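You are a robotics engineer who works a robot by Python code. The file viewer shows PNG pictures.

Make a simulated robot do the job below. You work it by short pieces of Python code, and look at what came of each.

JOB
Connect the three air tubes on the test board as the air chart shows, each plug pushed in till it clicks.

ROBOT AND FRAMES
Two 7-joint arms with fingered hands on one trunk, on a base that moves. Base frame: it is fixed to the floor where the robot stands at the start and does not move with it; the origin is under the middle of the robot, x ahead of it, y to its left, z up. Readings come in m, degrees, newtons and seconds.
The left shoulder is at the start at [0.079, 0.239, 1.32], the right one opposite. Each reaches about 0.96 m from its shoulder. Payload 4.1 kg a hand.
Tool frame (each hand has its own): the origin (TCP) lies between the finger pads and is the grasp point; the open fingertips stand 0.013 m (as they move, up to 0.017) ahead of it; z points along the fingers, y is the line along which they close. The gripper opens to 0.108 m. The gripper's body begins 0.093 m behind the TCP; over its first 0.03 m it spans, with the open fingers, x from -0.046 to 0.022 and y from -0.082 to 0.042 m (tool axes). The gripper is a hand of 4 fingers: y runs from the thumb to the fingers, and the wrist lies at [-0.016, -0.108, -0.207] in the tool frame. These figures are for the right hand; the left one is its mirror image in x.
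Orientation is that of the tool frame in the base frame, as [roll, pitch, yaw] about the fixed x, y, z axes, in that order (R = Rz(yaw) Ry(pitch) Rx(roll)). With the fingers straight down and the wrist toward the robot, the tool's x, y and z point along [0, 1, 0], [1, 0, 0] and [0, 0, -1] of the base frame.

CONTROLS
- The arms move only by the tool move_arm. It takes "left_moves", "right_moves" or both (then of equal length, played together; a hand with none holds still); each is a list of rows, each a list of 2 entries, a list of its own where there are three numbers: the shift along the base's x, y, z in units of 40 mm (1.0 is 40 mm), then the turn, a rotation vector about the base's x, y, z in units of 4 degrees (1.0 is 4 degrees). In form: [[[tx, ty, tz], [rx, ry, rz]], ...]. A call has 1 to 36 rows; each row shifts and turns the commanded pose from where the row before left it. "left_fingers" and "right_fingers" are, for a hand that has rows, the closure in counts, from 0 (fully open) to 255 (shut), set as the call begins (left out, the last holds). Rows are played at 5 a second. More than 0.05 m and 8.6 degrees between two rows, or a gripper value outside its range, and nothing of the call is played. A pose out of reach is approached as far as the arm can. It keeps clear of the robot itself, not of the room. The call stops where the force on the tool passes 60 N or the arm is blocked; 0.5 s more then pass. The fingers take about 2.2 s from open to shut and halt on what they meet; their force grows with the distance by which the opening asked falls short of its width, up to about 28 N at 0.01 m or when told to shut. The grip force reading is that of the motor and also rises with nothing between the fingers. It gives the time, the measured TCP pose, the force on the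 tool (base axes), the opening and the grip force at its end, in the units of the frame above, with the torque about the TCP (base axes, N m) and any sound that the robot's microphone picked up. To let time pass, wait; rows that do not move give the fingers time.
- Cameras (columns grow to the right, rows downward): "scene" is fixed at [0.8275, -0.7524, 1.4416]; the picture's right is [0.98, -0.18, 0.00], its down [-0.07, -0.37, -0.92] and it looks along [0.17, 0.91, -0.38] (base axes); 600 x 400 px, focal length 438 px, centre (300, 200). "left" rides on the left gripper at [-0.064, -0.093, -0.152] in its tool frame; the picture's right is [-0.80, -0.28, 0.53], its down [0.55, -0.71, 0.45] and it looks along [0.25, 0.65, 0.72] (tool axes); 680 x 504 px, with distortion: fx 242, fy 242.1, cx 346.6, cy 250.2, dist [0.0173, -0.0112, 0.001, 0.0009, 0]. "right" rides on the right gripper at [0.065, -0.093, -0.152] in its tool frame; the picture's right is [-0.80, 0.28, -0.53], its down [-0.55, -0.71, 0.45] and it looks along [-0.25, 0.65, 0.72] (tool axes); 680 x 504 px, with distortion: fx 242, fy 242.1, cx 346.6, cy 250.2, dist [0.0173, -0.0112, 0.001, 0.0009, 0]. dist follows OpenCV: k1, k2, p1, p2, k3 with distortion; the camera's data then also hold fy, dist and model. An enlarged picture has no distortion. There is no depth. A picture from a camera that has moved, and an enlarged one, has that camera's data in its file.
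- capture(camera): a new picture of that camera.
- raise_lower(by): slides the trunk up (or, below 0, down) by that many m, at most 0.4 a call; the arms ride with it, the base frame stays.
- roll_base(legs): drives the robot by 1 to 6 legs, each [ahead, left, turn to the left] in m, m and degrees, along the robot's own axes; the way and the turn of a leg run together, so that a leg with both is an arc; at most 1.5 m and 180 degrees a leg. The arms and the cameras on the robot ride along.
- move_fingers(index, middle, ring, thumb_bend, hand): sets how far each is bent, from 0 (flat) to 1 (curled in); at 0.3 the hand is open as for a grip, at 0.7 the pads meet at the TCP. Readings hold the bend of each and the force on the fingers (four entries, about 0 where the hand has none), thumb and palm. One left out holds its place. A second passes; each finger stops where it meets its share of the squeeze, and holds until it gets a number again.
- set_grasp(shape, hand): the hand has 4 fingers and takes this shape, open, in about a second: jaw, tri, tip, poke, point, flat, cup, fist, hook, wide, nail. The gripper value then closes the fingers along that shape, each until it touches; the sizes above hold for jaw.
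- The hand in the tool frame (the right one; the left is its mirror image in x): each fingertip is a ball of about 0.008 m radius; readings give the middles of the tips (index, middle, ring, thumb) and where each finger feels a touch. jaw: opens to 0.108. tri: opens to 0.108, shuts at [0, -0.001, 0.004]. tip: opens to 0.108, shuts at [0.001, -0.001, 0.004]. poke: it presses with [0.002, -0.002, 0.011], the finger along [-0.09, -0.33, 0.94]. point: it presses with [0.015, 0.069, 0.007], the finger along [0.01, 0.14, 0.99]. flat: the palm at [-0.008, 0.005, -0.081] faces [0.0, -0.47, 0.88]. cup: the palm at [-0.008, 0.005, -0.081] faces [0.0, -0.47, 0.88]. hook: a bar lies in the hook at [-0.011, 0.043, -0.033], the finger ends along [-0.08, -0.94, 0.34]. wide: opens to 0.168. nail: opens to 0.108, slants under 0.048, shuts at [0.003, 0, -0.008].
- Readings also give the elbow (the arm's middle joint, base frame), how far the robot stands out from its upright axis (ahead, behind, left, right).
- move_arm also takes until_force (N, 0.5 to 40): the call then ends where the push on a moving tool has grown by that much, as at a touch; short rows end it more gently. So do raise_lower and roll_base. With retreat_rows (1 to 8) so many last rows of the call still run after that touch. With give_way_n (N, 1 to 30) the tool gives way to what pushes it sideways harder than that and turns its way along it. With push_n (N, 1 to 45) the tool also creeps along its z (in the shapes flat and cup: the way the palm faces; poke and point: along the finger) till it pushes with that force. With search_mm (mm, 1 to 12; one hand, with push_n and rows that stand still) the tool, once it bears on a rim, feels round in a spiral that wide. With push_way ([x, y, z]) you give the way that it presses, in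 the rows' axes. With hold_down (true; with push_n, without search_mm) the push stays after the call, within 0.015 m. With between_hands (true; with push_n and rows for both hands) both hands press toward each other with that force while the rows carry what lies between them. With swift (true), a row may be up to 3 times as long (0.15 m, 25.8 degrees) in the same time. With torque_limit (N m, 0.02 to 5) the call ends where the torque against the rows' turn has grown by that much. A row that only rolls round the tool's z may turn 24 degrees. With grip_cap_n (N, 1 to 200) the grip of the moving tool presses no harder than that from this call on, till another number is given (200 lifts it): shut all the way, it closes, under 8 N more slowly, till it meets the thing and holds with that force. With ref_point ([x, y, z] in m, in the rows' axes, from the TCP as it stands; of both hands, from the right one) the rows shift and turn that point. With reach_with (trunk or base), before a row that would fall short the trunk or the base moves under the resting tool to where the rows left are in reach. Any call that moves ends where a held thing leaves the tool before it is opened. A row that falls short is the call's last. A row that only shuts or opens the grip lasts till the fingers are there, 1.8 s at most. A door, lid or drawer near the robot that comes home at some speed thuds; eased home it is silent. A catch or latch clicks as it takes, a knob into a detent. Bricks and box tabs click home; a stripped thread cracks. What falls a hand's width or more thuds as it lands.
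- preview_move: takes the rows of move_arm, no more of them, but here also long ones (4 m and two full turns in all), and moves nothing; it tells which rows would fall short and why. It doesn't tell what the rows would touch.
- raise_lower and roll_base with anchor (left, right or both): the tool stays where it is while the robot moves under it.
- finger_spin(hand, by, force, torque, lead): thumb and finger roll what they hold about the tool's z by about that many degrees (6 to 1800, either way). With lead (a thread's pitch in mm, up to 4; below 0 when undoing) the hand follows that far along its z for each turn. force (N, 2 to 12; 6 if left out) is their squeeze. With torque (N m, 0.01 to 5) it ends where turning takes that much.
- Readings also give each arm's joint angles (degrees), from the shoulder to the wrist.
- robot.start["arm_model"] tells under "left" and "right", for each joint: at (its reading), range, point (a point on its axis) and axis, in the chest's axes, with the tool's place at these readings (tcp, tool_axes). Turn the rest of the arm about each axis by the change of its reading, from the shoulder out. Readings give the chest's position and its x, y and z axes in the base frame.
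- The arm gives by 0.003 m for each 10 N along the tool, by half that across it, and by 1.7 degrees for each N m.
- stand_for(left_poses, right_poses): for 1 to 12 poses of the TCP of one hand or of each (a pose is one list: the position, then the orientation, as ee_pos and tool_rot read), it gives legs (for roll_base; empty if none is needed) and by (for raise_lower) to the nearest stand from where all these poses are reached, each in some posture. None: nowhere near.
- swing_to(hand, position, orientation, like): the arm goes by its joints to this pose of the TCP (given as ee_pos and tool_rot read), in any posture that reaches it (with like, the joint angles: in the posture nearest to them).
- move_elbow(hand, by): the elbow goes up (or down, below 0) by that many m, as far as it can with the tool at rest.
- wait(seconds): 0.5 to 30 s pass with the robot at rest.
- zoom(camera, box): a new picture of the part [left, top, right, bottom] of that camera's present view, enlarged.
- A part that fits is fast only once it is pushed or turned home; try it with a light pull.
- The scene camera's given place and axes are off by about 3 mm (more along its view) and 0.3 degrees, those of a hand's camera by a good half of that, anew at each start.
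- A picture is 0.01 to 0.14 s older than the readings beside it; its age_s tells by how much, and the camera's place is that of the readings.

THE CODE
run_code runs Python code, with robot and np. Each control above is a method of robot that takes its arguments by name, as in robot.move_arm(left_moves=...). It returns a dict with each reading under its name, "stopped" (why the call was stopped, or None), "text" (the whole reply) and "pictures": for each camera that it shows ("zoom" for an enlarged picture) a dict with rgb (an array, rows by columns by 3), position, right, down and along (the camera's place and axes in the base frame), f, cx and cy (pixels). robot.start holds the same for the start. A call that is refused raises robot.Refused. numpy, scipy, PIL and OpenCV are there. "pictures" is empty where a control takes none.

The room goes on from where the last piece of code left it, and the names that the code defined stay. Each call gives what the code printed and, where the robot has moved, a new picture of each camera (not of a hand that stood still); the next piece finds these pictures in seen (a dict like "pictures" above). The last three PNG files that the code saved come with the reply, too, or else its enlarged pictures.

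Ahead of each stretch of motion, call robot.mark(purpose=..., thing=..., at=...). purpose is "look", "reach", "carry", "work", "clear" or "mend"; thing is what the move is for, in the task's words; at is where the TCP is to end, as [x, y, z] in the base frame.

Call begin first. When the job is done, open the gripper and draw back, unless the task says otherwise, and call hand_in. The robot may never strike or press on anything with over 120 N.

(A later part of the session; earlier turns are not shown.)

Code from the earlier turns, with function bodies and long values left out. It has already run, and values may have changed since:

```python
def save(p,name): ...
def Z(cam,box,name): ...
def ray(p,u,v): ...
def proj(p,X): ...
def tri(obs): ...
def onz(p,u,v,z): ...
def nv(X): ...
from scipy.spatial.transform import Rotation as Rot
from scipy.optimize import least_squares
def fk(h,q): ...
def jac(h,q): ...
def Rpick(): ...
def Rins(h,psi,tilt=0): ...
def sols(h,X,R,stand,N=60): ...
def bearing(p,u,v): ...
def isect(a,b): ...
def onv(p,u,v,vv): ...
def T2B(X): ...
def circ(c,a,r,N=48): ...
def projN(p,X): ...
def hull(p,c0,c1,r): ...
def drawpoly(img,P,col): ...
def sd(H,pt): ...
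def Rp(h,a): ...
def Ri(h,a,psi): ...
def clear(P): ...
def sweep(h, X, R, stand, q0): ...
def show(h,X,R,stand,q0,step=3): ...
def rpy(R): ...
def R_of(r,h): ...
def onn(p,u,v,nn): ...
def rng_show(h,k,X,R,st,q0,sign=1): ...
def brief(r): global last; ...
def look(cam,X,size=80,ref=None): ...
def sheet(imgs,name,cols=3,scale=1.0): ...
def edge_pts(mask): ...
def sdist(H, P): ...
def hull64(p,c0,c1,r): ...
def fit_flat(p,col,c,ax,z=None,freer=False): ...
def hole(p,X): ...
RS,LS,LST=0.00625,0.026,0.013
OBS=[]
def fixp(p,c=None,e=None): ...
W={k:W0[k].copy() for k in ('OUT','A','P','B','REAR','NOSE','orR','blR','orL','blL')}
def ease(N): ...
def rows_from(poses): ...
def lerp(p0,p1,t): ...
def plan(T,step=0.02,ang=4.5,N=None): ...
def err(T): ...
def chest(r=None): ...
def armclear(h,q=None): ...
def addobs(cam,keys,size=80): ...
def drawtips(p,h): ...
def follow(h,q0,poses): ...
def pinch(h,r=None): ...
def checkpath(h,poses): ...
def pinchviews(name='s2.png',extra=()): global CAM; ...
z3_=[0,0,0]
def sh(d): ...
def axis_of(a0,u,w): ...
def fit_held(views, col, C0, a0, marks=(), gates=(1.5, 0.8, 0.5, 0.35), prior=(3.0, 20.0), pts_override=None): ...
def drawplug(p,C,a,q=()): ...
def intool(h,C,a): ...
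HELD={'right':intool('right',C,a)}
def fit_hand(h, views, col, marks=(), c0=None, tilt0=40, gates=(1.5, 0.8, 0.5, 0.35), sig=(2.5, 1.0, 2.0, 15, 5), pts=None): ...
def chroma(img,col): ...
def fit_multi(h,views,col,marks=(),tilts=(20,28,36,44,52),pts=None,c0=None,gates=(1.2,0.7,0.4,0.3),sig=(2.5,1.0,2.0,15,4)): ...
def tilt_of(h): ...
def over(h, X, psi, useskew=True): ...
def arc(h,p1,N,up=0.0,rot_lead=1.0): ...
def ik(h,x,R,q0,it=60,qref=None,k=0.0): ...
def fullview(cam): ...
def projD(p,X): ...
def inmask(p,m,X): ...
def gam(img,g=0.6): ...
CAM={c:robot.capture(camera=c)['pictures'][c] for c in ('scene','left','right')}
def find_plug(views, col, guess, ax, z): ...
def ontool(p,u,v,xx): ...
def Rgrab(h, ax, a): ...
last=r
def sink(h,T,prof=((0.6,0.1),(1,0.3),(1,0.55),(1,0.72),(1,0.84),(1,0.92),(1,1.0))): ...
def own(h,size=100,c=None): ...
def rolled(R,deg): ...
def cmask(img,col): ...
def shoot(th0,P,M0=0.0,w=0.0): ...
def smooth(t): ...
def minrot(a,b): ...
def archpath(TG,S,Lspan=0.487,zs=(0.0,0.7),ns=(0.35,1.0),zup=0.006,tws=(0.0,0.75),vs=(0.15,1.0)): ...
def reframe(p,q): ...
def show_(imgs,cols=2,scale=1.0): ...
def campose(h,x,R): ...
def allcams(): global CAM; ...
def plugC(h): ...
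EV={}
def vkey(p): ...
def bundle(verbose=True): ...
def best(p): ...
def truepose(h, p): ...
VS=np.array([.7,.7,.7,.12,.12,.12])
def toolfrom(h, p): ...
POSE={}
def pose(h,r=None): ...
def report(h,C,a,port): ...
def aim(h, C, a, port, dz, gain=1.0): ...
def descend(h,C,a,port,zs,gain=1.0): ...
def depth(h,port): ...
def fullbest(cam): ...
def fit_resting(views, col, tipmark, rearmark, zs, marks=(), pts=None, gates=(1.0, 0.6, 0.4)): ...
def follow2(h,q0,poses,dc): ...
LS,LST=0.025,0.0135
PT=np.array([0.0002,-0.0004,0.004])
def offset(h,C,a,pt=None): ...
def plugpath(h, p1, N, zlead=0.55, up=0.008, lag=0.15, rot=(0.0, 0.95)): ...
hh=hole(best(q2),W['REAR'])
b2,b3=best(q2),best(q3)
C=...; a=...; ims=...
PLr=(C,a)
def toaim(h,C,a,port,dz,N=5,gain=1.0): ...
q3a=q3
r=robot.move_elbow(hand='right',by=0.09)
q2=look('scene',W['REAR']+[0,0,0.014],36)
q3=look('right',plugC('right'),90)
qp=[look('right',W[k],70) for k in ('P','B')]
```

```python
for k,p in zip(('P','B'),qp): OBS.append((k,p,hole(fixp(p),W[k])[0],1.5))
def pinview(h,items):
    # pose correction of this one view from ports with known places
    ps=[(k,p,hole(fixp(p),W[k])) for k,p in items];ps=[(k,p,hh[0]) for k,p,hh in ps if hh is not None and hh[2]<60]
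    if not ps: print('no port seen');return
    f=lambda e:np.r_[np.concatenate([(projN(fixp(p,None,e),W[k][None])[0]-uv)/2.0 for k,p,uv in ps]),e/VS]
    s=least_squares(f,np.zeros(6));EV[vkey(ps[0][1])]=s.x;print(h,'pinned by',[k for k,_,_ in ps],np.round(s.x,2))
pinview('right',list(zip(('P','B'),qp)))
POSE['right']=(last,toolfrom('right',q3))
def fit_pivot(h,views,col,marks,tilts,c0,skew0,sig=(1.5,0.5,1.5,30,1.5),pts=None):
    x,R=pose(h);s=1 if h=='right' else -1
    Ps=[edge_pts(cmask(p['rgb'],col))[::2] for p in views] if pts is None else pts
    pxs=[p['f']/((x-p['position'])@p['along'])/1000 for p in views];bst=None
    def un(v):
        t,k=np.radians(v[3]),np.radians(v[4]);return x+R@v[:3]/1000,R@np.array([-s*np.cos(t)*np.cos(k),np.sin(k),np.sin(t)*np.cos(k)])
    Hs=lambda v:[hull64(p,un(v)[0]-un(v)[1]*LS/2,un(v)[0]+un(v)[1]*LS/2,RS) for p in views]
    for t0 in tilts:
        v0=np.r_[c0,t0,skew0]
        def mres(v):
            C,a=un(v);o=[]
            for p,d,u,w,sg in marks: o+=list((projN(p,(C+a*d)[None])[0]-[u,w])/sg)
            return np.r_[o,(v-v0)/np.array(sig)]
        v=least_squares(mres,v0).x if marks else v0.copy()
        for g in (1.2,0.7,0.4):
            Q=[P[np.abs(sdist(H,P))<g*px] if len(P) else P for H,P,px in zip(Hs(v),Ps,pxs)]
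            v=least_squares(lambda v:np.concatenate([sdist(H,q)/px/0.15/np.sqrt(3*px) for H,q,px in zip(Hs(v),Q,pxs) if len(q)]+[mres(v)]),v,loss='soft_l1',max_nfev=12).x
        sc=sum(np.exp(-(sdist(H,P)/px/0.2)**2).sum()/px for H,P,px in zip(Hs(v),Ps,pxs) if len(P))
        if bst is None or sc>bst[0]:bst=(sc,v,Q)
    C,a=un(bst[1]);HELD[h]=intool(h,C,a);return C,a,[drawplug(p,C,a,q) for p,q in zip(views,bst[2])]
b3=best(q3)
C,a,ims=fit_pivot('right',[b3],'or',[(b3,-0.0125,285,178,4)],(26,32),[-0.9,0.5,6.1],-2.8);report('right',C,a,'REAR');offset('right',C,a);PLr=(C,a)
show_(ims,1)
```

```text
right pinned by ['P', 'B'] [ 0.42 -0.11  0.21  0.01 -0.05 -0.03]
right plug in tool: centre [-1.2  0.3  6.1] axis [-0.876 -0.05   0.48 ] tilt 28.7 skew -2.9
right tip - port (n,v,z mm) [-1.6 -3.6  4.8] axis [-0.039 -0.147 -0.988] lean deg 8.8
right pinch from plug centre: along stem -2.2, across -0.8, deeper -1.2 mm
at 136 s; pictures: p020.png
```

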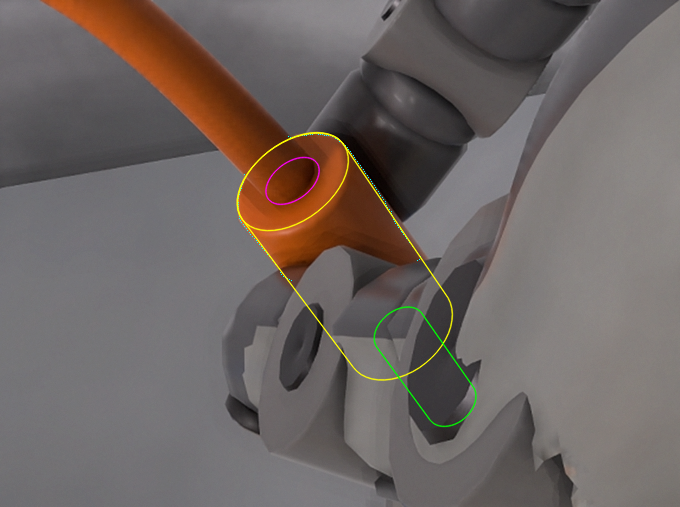

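```python
def leanin(h,C,a,port,zs,zstraight=(-0.003,-0.009)):
    # tip over the hole, down along the plug; once the tip is in, the pinch comes over the hole's axis
    x,R=pose(h);tip=C+a*(LS/2+LST);pin=x+R@PT;pin=C+a*((pin-C)@a);ps=[(x,R)]
    lever=np.r_[(tip-pin)[:2],0]
    for z in zs:
        f=np.clip((z-zstraight[0])/(zstraight[1]-zstraight[0]),0,1)
        ps.append((x+(W[port]+[0,0,z]-tip)+f*lever,R))
    return rows_from(ps)
robot.mark(purpose='work',thing='orange tube plug into port REAR',at=[float(v) for v in pose('right')[0]-[0,0,0.018]])
POSE0=pose('right');Z0=(PLr[0]+PLr[1]*(LS/2+LST)-W['REAR'])[2];read0=np.array(last['right_ee_pos'])
r=robot.move_arm(right_moves=leanin('right',*PLr,'REAR',[0.0035,0.0018,0.0,-0.0015,-0.003,-0.0045,-0.006,-0.0075,-0.009]),until_force=3);brief(r);depth('right','REAR')
CAM['right']=robot.capture(camera='right')['pictures']['right'];q3=look('right',plugC('right'),90)
pinview('right',[(k,look('right',W[k],70)) for k in ('P','B')]);POSE['right']=(last,toolfrom('right',q3));b3=best(q3)
C,a,ims=fit_pivot('right',[b3],'or',[],(26,33,40),[-1.2,0.3,6.1],-2.8);report('right',C,a,'REAR');offset('right',C,a);PLr=(C,a)
show_(ims+[gam(look('scene',W['REAR']+[0,0,0.014],36)['rgb'])],2)
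```

```text
t 138.6 stopped: stopped in row 7 (right hand): the force on the tool changed by as much as was asked; the commanded pose now lies on the row's line, as far along as the tool got | base [0.6415, 0.1528, 11.5] chest z 1.3145
  left nv [1.3868 0.1122 0.9478] q [15.9, 2.3, -29.8, 80.2, -59.3, -48.5, 159.8] elb [0.864 0.26  0.951]
     F [0.2, 0.5, 0.1] T [0.0, -0.02, -0.03] w 0.0 gf 27.8 ff [0.0, 0.0, 0.1, 0.0, 0.1, 0.0] tips [-0.0035, 0.0046, -0.0085] [-0.0034, -0.0054, -0.01]
  right nv [ 1.3866 -0.0675  0.9396] q [53.3, 48.9, -68.1, 86.0, -158.0, 20.3, -62.1] elb [ 1.027 -0.44   1.192]
     F [-0.2, -0.4, 1.2] T [0.0, -0.01, -0.01] w 0.0072 gf 20.0 ff [18.2, 0.0, 0.0, 0.0, 19.0, 0.1] tips [0.0007, 0.0108, 0.0038] [0.0011, -0.0126, 0.0035]
  + right_touch : [[0.0006, 0.007, 0.0042], None, None, [-0.0006, -0.0061, 0.0032]]
  + right joints allow a turn about the tool's z of : [150.0, -110.0]
  + stopped in row 7 (right hand) : the force on the tool changed by as much as was asked; the commanded pose now lies on the row's line, as far along as the tool got
right tip - port [ 1.1  2.2 -3.1]
right pinned by ['P', 'B'] [ 0.29 -0.35 -0.01 -0.02 -0.02 -0.03]
right plug in tool: centre [-0.6  0.3  5.1] axis [-0.874 -0.046  0.484] tilt 29.0 skew -2.6
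right tip - port (n,v,z mm) [-0.5  0.8 -1.7] axis [-0.034 -0.144 -0.989] lean deg 8.5
right pinch from plug centre: along stem -1.3, across -0.8, deeper -0.6 mm
at 139 s; pictures: scene, right, p021.png
```

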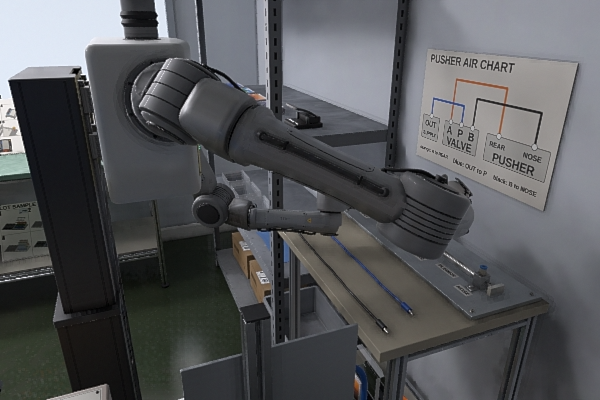

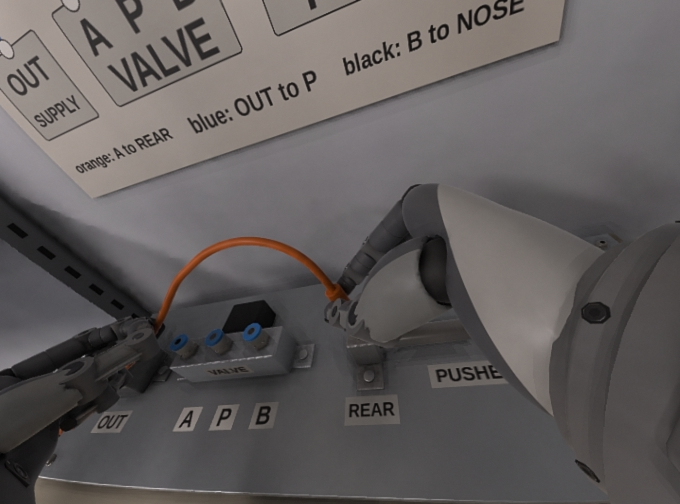

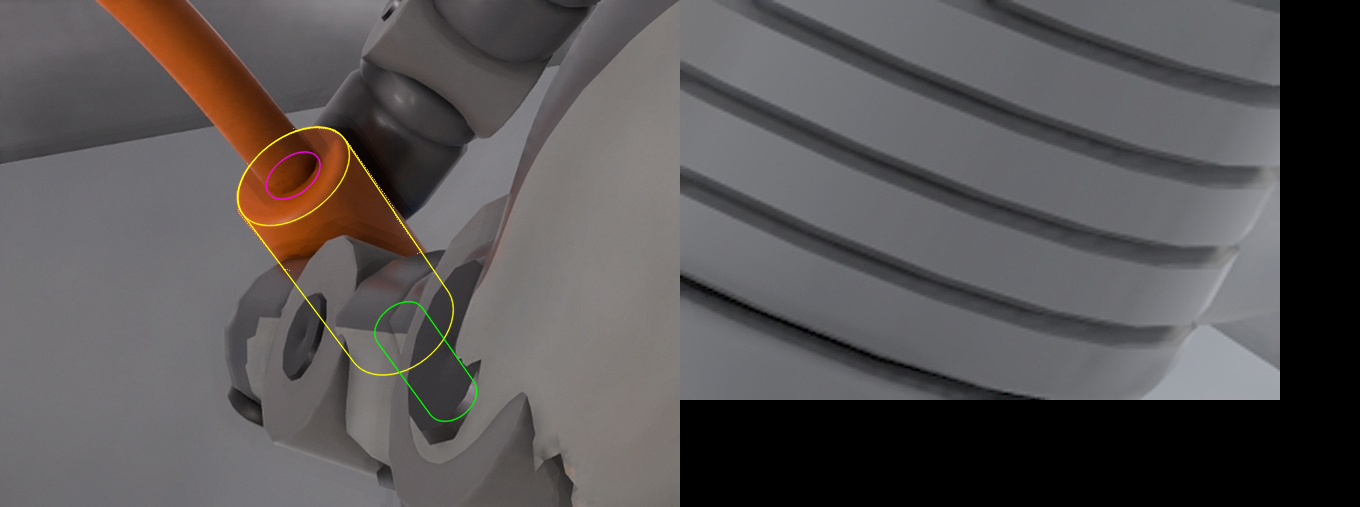

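```python
x,R=pose('left');pv_=x+R@[0,0.015,-0.012]
for deg in (15,22,30):
    dR=Rot.from_euler('z',-deg,degrees=True).as_matrix();TL=(pv_+dR@(x-pv_),dR@R)
    print(deg,np.round(proj(campose('left',*TL),W['REAR'])));checkpath('left',[lerp((x,R),TL,t) for t in ease(6)])
dR=Rot.from_euler('z',-22,degrees=True).as_matrix();TL=(pv_+dR@(x-pv_),dR@R)
robot.mark(purpose='look',thing='orange tube plug at port REAR',at=[float(v) for v in TL[0]])
r=robot.move_arm(**plan({'left':TL},N=7));brief(r)
allcams()
pinview('left',[(k,look('left',W[k],70)) for k in ('P','B')])
ql=look('left',W['REAR']+[0,0,0.012],110);q3=look('right',plugC('right'),90)
show_([gam(ql['rgb']),gam(q3['rgb'])])
```

```text
15 [465. 502.]
left end q [ 15.  11. -33.  86. -45. -37. 152.] min clear (0.057, 'rpost')
22 [463. 468.]
left end q [ 16.  16. -35.  87. -38. -31. 149.] min clear (0.028, 'rpost')
30 [459. 434.]
left end q [ 18.  22. -38.  87. -30. -24. 147.] min clear (-0.006, 'rpost')
t 140.5 stopped: None | base [0.6415, 0.1528, 11.5] chest z 1.3132
  left nv [1.3782 0.113  0.9474] q [15.2, 14.5, -32.5, 87.2, -37.2, -30.2, 145.5] elb [0.861 0.338 0.956]
     F [0.3, 0.7, 0.1] T [-0.01, 0.02, -0.03] w 0.0 gf 28.5 ff [0.0, 0.1, 0.0, 0.1, 0.0, 0.0] tips [-0.0035, 0.0046, -0.0085] [-0.0034, -0.0054, -0.01]
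  right nv [ 1.387  -0.066   0.9395] q [53.3, 48.9, -68.0, 86.0, -158.0, 20.4, -62.0] elb [ 1.027 -0.44   1.192]
     F [-1.0, 0.4, -0.3] T [-0.03, 0.03, 0.03] w 0.0074 gf 13.0 ff [10.1, 0.2, 0.1, 0.0, 11.2, 0.0] tips [0.0019, 0.01, 0.0045] [0.0016, -0.0097, 0.0018]
  + right_touch : [[0.0017, 0.0081, 0.0037], None, None, [0.001, -0.0052, 0.0031]]
  + left joints allow a turn about the tool's z of : [10.0, -150.0]
left pinned by ['P', 'B'] [-0.16 -0.22 -0.17  0.    0.03 -0.03]
at 140 s; pictures: scene, left, p022.png
```

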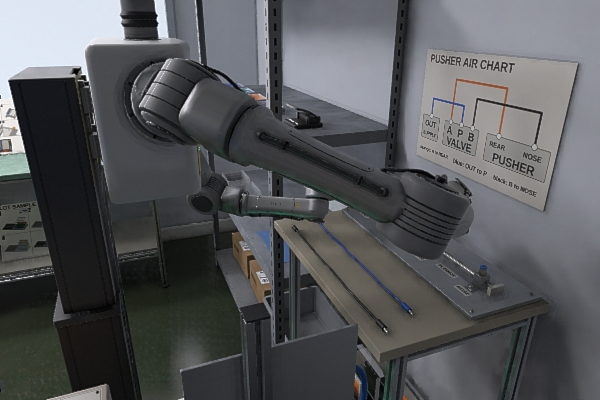

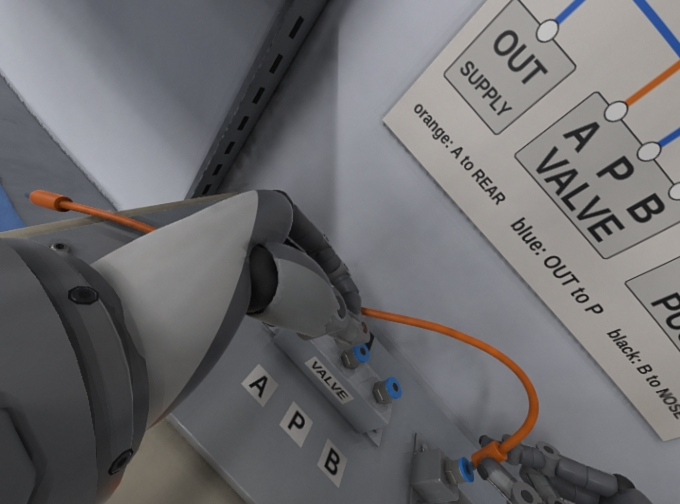

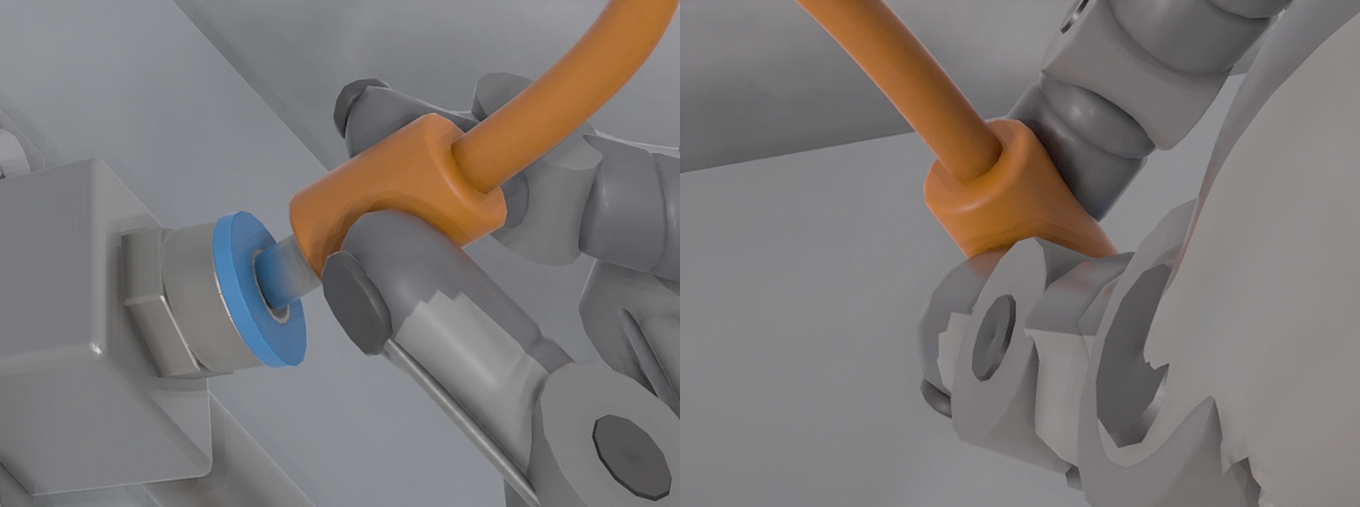

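```python
pinview('right',[(k,look('right',W[k],70)) for k in ('P','B')]);POSE['right']=(last,toolfrom('right',q3));b3=best(q3);bl=best(ql)
C,a,ims=fit_pivot('right',[b3,bl],'or',[(bl,-0.0125,473,166,4)],(22,29),[-0.8,0.3,5.1],-2.8,sig=(2,1.5,2,30,6));report('right',C,a,'REAR');offset('right',C,a);PLr=(C,a)
drawpoly(ims[1],projN(bl,circ(W['REAR'],[0,0,1],0.0037))-0.5,(255,0,0));drawpoly(ims[1],projN(bl,np.array([W['REAR'],W['REAR']+[0,0,0.05]]))-0.5,(255,0,0))
print('centre - port',nv(C-W['REAR'])*1000)
show_(ims,2)
```

```text
right pinned by ['P', 'B'] [ 0.25 -0.02  0.39  0.05 -0.03 -0.01]
right plug in tool: centre [-0.1  1.6  5.1] axis [-0.901 -0.119  0.418] tilt 24.9 skew -6.9
right tip - port (n,v,z mm) [-1.1  0.8 -1.3] axis [-0.124 -0.19  -0.974] lean deg 13.1
right pinch from plug centre: along stem -0.5, across -2.1, deeper -0.9 mm
centre - port [ 2.1121  5.6877 24.0073]
at 140 s; pictures: p023.png
```

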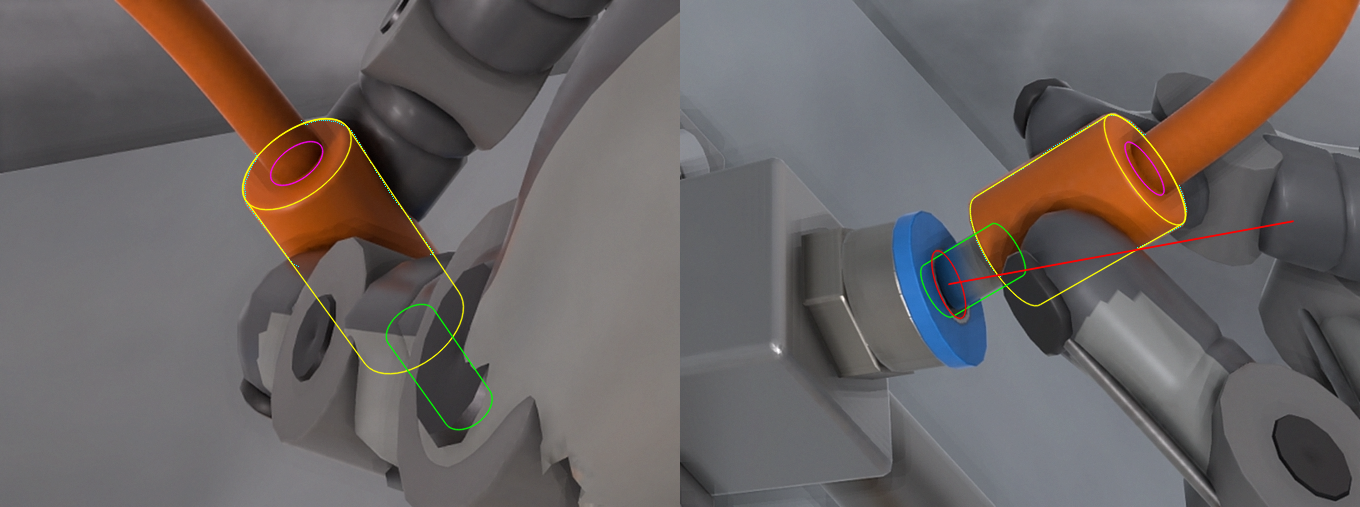

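```python
def lever(h,C,a,port,N=6,dz=0.0):
    x,R=pose(h);tip=C+a*(LS/2+LST);y=np.r_[R[:2,1],0];y/=np.linalg.norm(y)
    a2=a-y*(a@y);a2/=np.linalg.norm(a2);dR=minrot(a,a2)      # the lean across the pinch is turned out by the hand
    C2=tip+dR@(C-tip);x2=tip+dR@(x-tip)+np.r_[(W[port]-C2)[:2],dz]
    return rows_from([lerp((x,R),(x2,dR@R),t) for t in ease(N)])
robot.mark(purpose='work',thing='orange tube plug into port REAR',at=[float(v) for v in pose('right')[0]-[0,0,0.012]])
r=robot.move_arm(right_moves=lever('right',*PLr,'REAR',7)+[sh(z3_)]*3,push_n=4,push_way=[0,0,-1]);brief(r)
def watch(h,other,port,col,tilts,pins,show=True):
    global PLx
    allcams();q3=look(h,plugC(h),90);ql=look(other,W[port]+[0,0,0.012],110)
    pinview(h,[(k,look(h,W[k],70)) for k in pins]);pinview(other,[(k,look(other,W[k],70)) for k in pins]);POSE[h]=(last,toolfrom(h,q3))
    c,d=HELD[h];bl=best(ql)
    C,a,ims=fit_pivot(h,[best(q3),bl],col,[],tilts,c*1000,np.degrees(np.arcsin(d[1])),sig=(2,1.5,2,30,6));report(h,C,a,port);offset(h,C,a)
    drawpoly(ims[1],projN(bl,np.array([W[port],W[port]+[0,0,0.05]]))-0.5,(255,0,0));print('centre - port',nv(C-W[port])*1000)
    show_(ims,2);return C,a
PLr=watch('right','left','REAR','or',(28,36),('P','B'))
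```

```text
t 143.0 stopped: None | base [0.6415, 0.1528, 11.5] chest z 1.3142
  left nv [1.3781 0.1132 0.9473] q [15.2, 14.4, -32.5, 87.1, -37.3, -30.3, 145.6] elb [0.861 0.338 0.956]
     F [0.0, 1.0, -0.4] T [0.0, 0.01, 0.03] w 0.0 gf 27.7 ff [0.1, 0.0, 0.0, 0.0, 0.1, 0.0] tips [-0.0035, 0.0046, -0.0085] [-0.0034, -0.0054, -0.01]
  right nv [ 1.3837 -0.07    0.9383] q [49.7, 48.7, -64.1, 87.2, -163.5, 19.7, -62.8] elb [ 1.015 -0.443  1.173]
     F [-2.5, 3.6, 3.4] T [0.06, 0.04, -0.01] w 0.0059 gf 27.2 ff [25.3, 0.0, 0.0, 0.0, 27.6, 0.0] tips [0.0017, 0.009, 0.0043] [0.0012, -0.0088, 0.0019]
  + left_mean force : [0.04, -0.11, 0.21]
  + right_mean force : [-2.15, 3.31, 3.46]
  + right_touch : [[0.0019, 0.0093, 0.0042], None, None, [0.0009, -0.0044, 0.0023]]
  + right joints allow a turn about the tool's z of : [170.0, -110.0]
right pinned by ['P', 'B'] [ 0.21  0.04  0.38  0.05 -0.03 -0.01]
left pinned by ['P', 'B'] [-0.17 -0.19 -0.2   0.01  0.03 -0.03]
right plug in tool: centre [0.6 2.  5.1] axis [-0.826 -0.147  0.544] tilt 33.4 skew -8.5
right tip - port (n,v,z mm) [-1.   0.6 -3. ] axis [-0.047 -0.054 -0.997] lean deg 4.1
right pinch from plug centre: along stem 0.1, across -2.4, deeper -1.2 mm
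centre - port [ 0.2445  2.0089 22.902 ]
at 143 s; pictures: scene, right, p024.png
```

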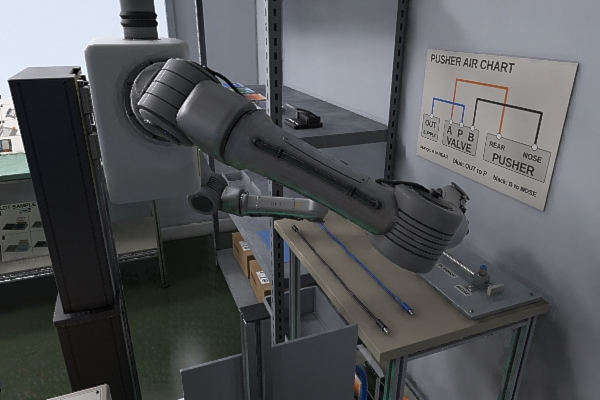

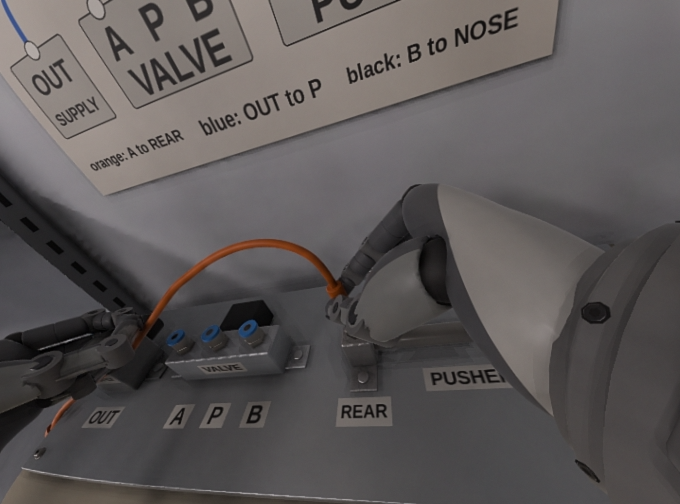

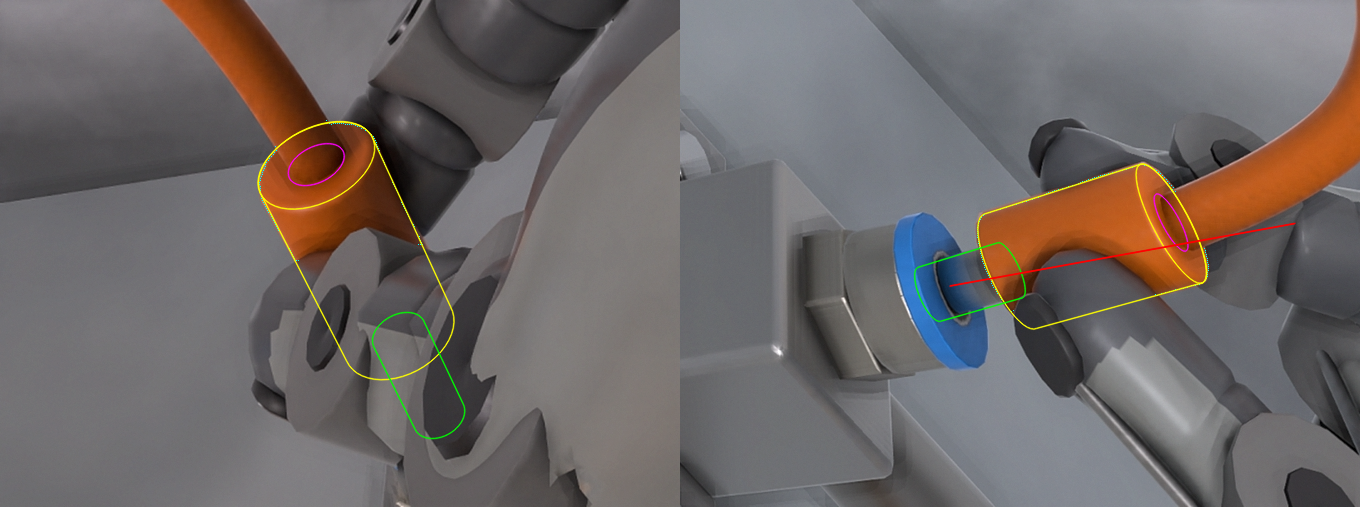

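```python
d=T2B([-0.0008,-0.0016,0])
r=robot.move_arm(right_moves=[sh(d/2),sh(d/2)]+[sh(z3_)]*8,push_n=12,push_way=[0,0,-1]);brief(r)
PLr=watch('right','left','REAR','or',(33,38),('P','B'))
```

```text
t 145.5 stopped: None | base [0.6415, 0.1528, 11.5] chest z 1.3147
  left nv [1.3773 0.113  0.9478] q [15.3, 14.4, -32.5, 87.0, -37.3, -30.2, 145.6] elb [0.861 0.339 0.961]
     F [0.8, -0.1, 0.0] T [0.01, -0.03, 0.0] w 0.0 gf 27.7 ff [0.0, 0.1, 0.0, 0.0, 0.0, 0.0] tips [-0.0035, 0.0046, -0.0085] [-0.0034, -0.0054, -0.01]
  right nv [ 1.383  -0.0725  0.931 ] q [48.8, 48.1, -63.6, 86.2, -164.4, 18.7, -62.8] elb [ 1.014 -0.442  1.168]
     F [-3.4, 3.0, 11.5] T [0.11, 0.02, 0.02] w 0.0058 gf 27.8 ff [25.9, 0.0, 0.0, 0.1, 28.7, 0.0] tips [0.0017, 0.009, 0.0043] [0.0012, -0.0088, 0.0019]
  + left_mean force : [-0.1, 0.16, -0.07]
  + right_mean force : [-2.36, 3.58, 9.18]
  + right_touch : [[0.0024, 0.0079, 0.0046], None, None, [0.001, -0.0047, 0.0037]]
  + right joints allow a turn about the tool's z of : [160.0, -110.0]
right pinned by ['P', 'B'] [ 0.27 -0.35 -0.12 -0.03 -0.01 -0.04]
left pinned by ['P', 'B'] [-0.77  0.11 -0.66  0.02  0.11 -0.02]
right plug in tool: centre [0.7 2.4 5.6] axis [-0.8   -0.146  0.582] tilt 36.1 skew -8.4
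right tip - port (n,v,z mm) [-1.   0.6 -8.7] axis [-0.031 -0.008 -1.   ] lean deg 1.8
right pinch from plug centre: along stem -0.1, across -2.9, deeper -1.6 mm
centre - port [-0.1694  0.8422 17.2869]
at 145 s; pictures: scene, right, p025.png
```

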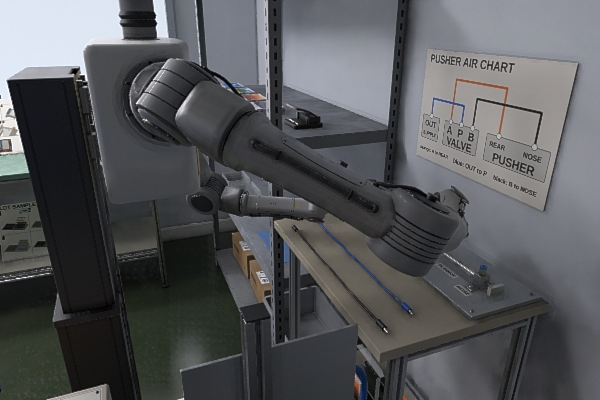

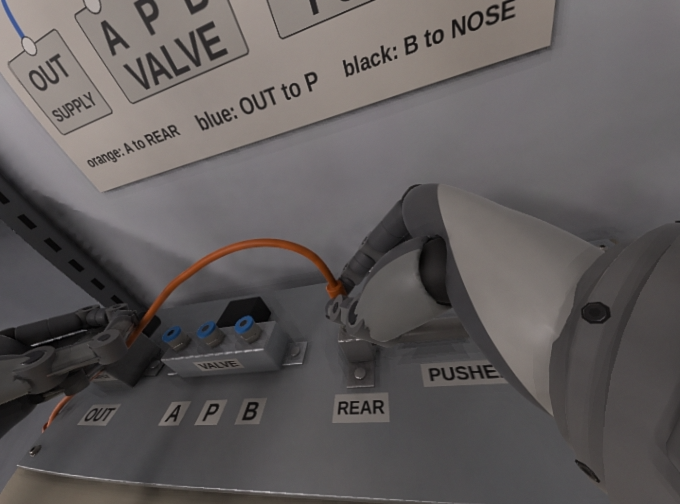

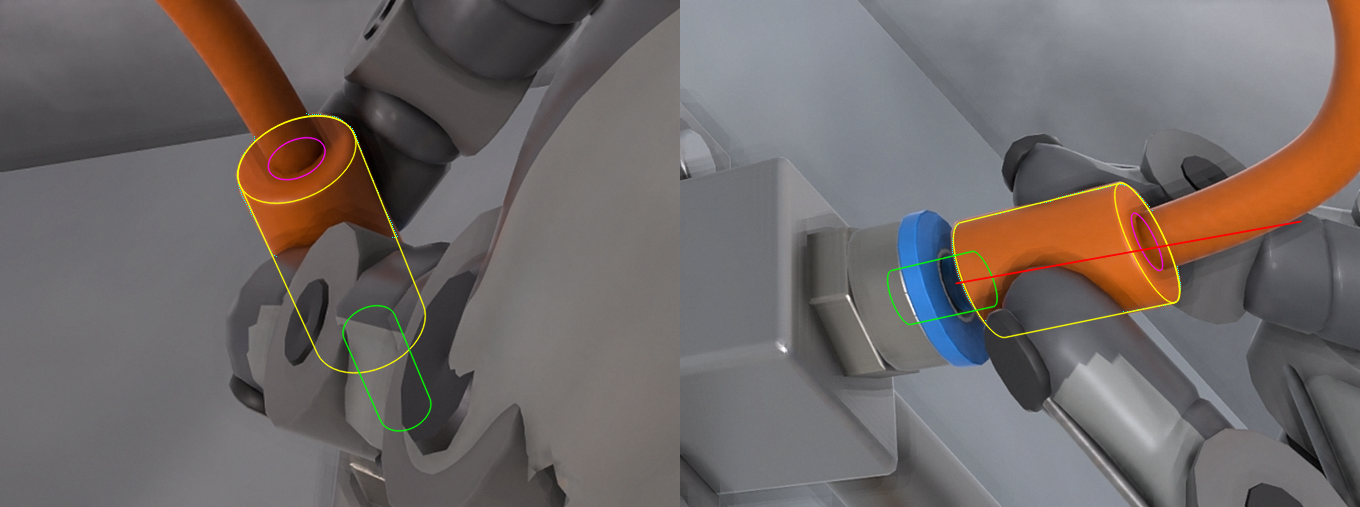

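```python
r=robot.move_arm(right_moves=[sh(z3_)]*8,push_n=20,push_way=[0,0,-1]);brief(r)
PLr=watch('right','left','REAR','or',(36,),('P','B'))
```

```text
t 147.6 stopped: None | base [0.6415, 0.1528, 11.5] chest z 1.3132
  left nv [1.3769 0.1128 0.9482] q [15.3, 14.4, -32.5, 86.8, -37.3, -30.1, 145.6] elb [0.861 0.339 0.961]
     F [-0.6, -0.4, 0.5] T [0.0, -0.02, -0.05] w 0.0 gf 27.4 ff [0.1, 0.0, 0.1, 0.0, 0.0, 0.1] tips [-0.0035, 0.0046, -0.0085] [-0.0034, -0.0054, -0.01]
  right nv [ 1.3836 -0.0716  0.9264] q [48.0, 47.5, -63.0, 85.2, -164.8, 17.8, -63.4] elb [ 1.009 -0.438  1.162]
     F [-3.3, 2.1, 19.8] T [0.1, -0.01, -0.01] w 0.0059 gf 28.1 ff [27.4, 0.0, 0.0, 0.1, 30.4, 0.0] tips [0.0017, 0.01, 0.0038] [0.0012, -0.0088, 0.0019]
  + left_mean force : [-0.12, 0.04, 0.11]
  + right_mean force : [-3.12, 2.2, 16.27]
  + right_touch : [[0.0021, 0.0092, 0.0042], None, None, [0.0015, -0.0032, 0.0037]]
  + right joints allow a turn about the tool's z of : [160.0, -100.0]
  + heard : snap
right pinned by ['P', 'B'] [ 0.26 -0.31 -0.09 -0.03 -0.01 -0.03]
left pinned by ['P', 'B'] [-0.73  0.1  -0.62  0.03  0.11 -0.03]
right plug in tool: centre [1.4 2.8 5. ] axis [-0.801 -0.14   0.582] tilt 36.0 skew -8.0
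right tip - port (n,v,z mm) [ -0.8   0.3 -13.4] axis [-0.021 -0.007 -1.   ] lean deg 1.3
right pinch from plug centre: along stem 0.8, across -3.1, deeper -1.5 mm
centre - port [-0.2428  0.5017 12.6265]
at 148 s; pictures: scene, right, p026.png
```

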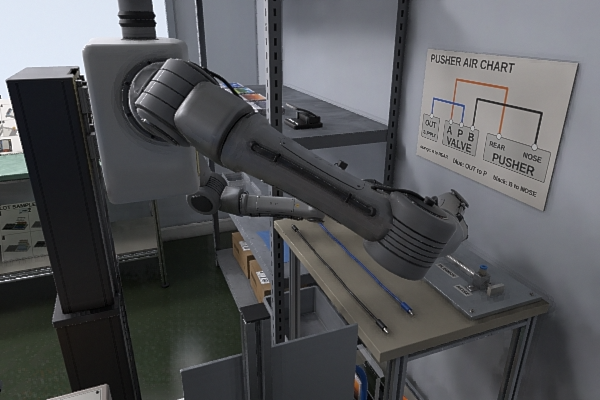

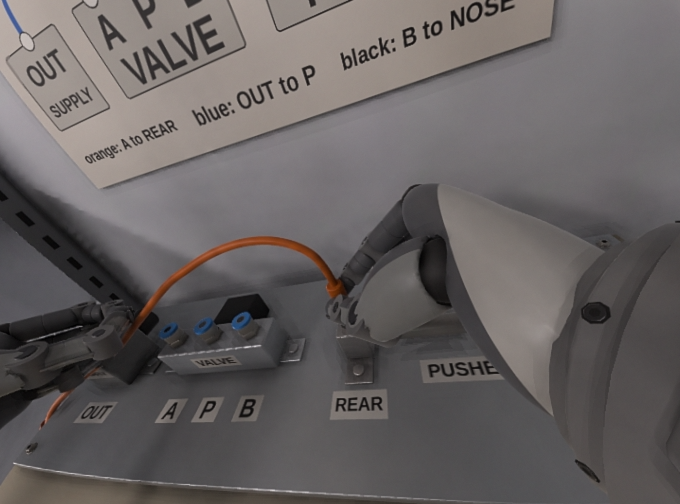

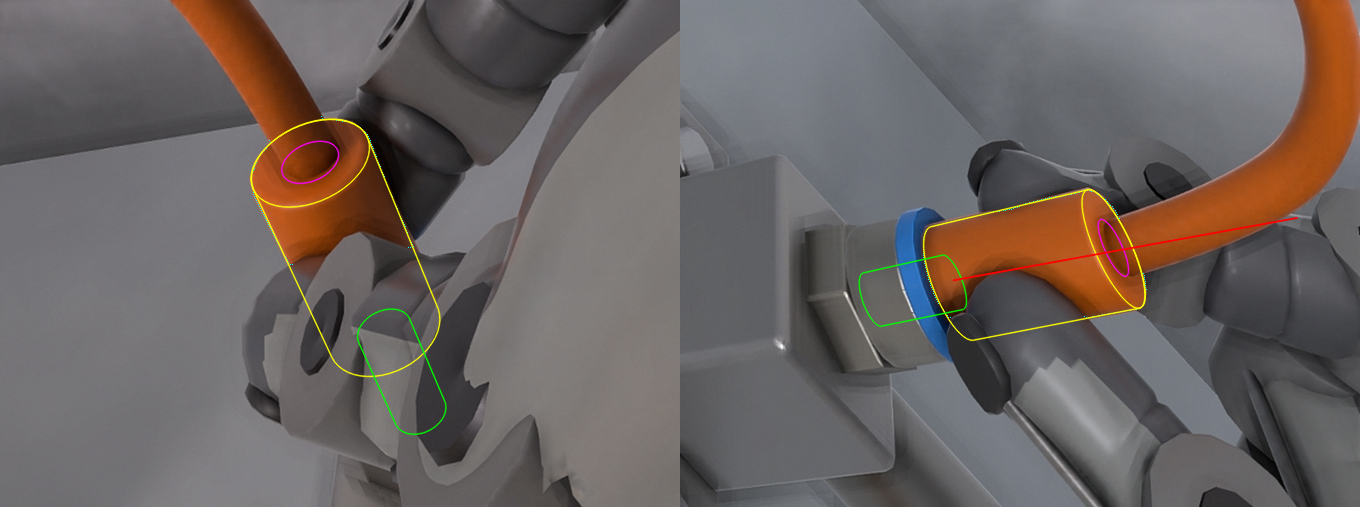

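```python
import time
allcams()
from PIL import Image
Image.fromarray(CAM['scene']['rgb']).resize((1500,1000),Image.LANCZOS).save('c3_scene.png')
Image.fromarray(gam(CAM['left']['rgb'],0.8)).resize((1360,1008),Image.LANCZOS).save('c3_left.png')
Image.fromarray(gam(CAM['right']['rgb'],0.8)).resize((1360,1008),Image.LANCZOS).save('c3_right.png')
brief(last)
print(last['text'])
```

```text
t 147.6 stopped: None | base [0.6415, 0.1528, 11.5] chest z 1.3132
  left nv [1.3769 0.1128 0.9482] q [15.3, 14.4, -32.5, 86.8, -37.3, -30.1, 145.6] elb [0.861 0.339 0.961]
     F [-0.6, -0.4, 0.5] T [0.0, -0.02, -0.05] w 0.0 gf 27.4 ff [0.1, 0.0, 0.1, 0.0, 0.0, 0.1] tips [-0.0035, 0.0046, -0.0085] [-0.0034, -0.0054, -0.01]
  right nv [ 1.3836 -0.0716  0.9264] q [48.0, 47.5, -63.0, 85.2, -164.8, 17.8, -63.4] elb [ 1.009 -0.438  1.162]
     F [-3.3, 2.1, 19.8] T [0.1, -0.01, -0.01] w 0.0059 gf 28.1 ff [27.4, 0.0, 0.0, 0.1, 30.4, 0.0] tips [0.0017, 0.01, 0.0038] [0.0012, -0.0088, 0.0019]
  + left_mean force : [-0.12, 0.04, 0.11]
  + right_mean force : [-3.12, 2.2, 16.27]
  + right_touch : [[0.0021, 0.0092, 0.0042], None, None, [0.0015, -0.0032, 0.0037]]
  + right joints allow a turn about the tool's z of : [160.0, -100.0]
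  + heard : snap
t: 147.6
left_ee_pos: [1.3285, 0.3791, 0.9482]
left_tool_rot: [-161.1, 75.1, 163.7]
left_wrist_force: [-0.6, -0.4, 0.5]
left_mean force: [-0.12, 0.04, 0.11]
left_ft_torque: [0.0, -0.02, -0.05]
left_gripper_width: 0.0
left_grip_force: 27.4
left_shape: nail
left_bend: [0.74, 1.0, 1.0, 0.77]
left_finger forces: [0.1, 0.0, 0.1, 0.0, 0.0, 0.1]
left_fingertips: [[-0.0035, 0.0046, -0.0085], [0.0095, -0.0029, -0.0624], [0.0273, -0.004, -0.0712], [-0.0034, -0.0054, -0.01]]
left_joint angles: [15.3, 14.4, -32.5, 86.8, -37.3, -30.1, 145.6]
left_elbow: [0.7787, 0.5003, 0.9606]
right_ee_pos: [1.371, 0.1995, 0.9264]
right_tool_rot: [168.5, -52.7, 96.0]
right_wrist_force: [-3.3, 2.1, 19.8]
right_mean force: [-3.12, 2.2, 16.27]
right_ft_torque: [0.1, -0.01, -0.01]
right_gripper_width: 0.0059
right_grip_force: 28.1
right_shape: tip
right_bend: [0.68, 1.0, 1.0, 0.67]
right_finger forces: [27.4, 0.0, 0.0, 0.1, 30.4, 0.0]
right_fingertips: [[0.0017, 0.01, 0.0038], [-0.0093, -0.0012, -0.0648], [-0.0262, -0.0043, -0.071], [0.0012, -0.0088, 0.0019]]
right_touch: [[0.0021, 0.0092, 0.0042], -, -, [0.0015, -0.0032, 0.0037]]
right_joint angles: [48.0, 47.5, -63.0, 85.2, -164.8, 17.8, -63.4]
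right_elbow: [1.0755, -0.2327, 1.1617]
right joints allow a turn about the tool's z of: [160.0, -100.0]
trunk travel left (down, up): [-0.821, 0.119]
robot x, y, heading: [0.6415, 0.1528, 11.5]
stands out: [0.753, 0.289, 0.391, 0.541]
chest position: [0.6432, 0.1543, 1.3132]
chest axes: [[0.9805, 0.1964, -0.0011], [-0.1964, 0.9805, 0.0], [0.0011, 0.0003, 1.0]]
heard: snap
at 148 s; pictures: c3_scene.png, c3_left.png, c3_right.png
```

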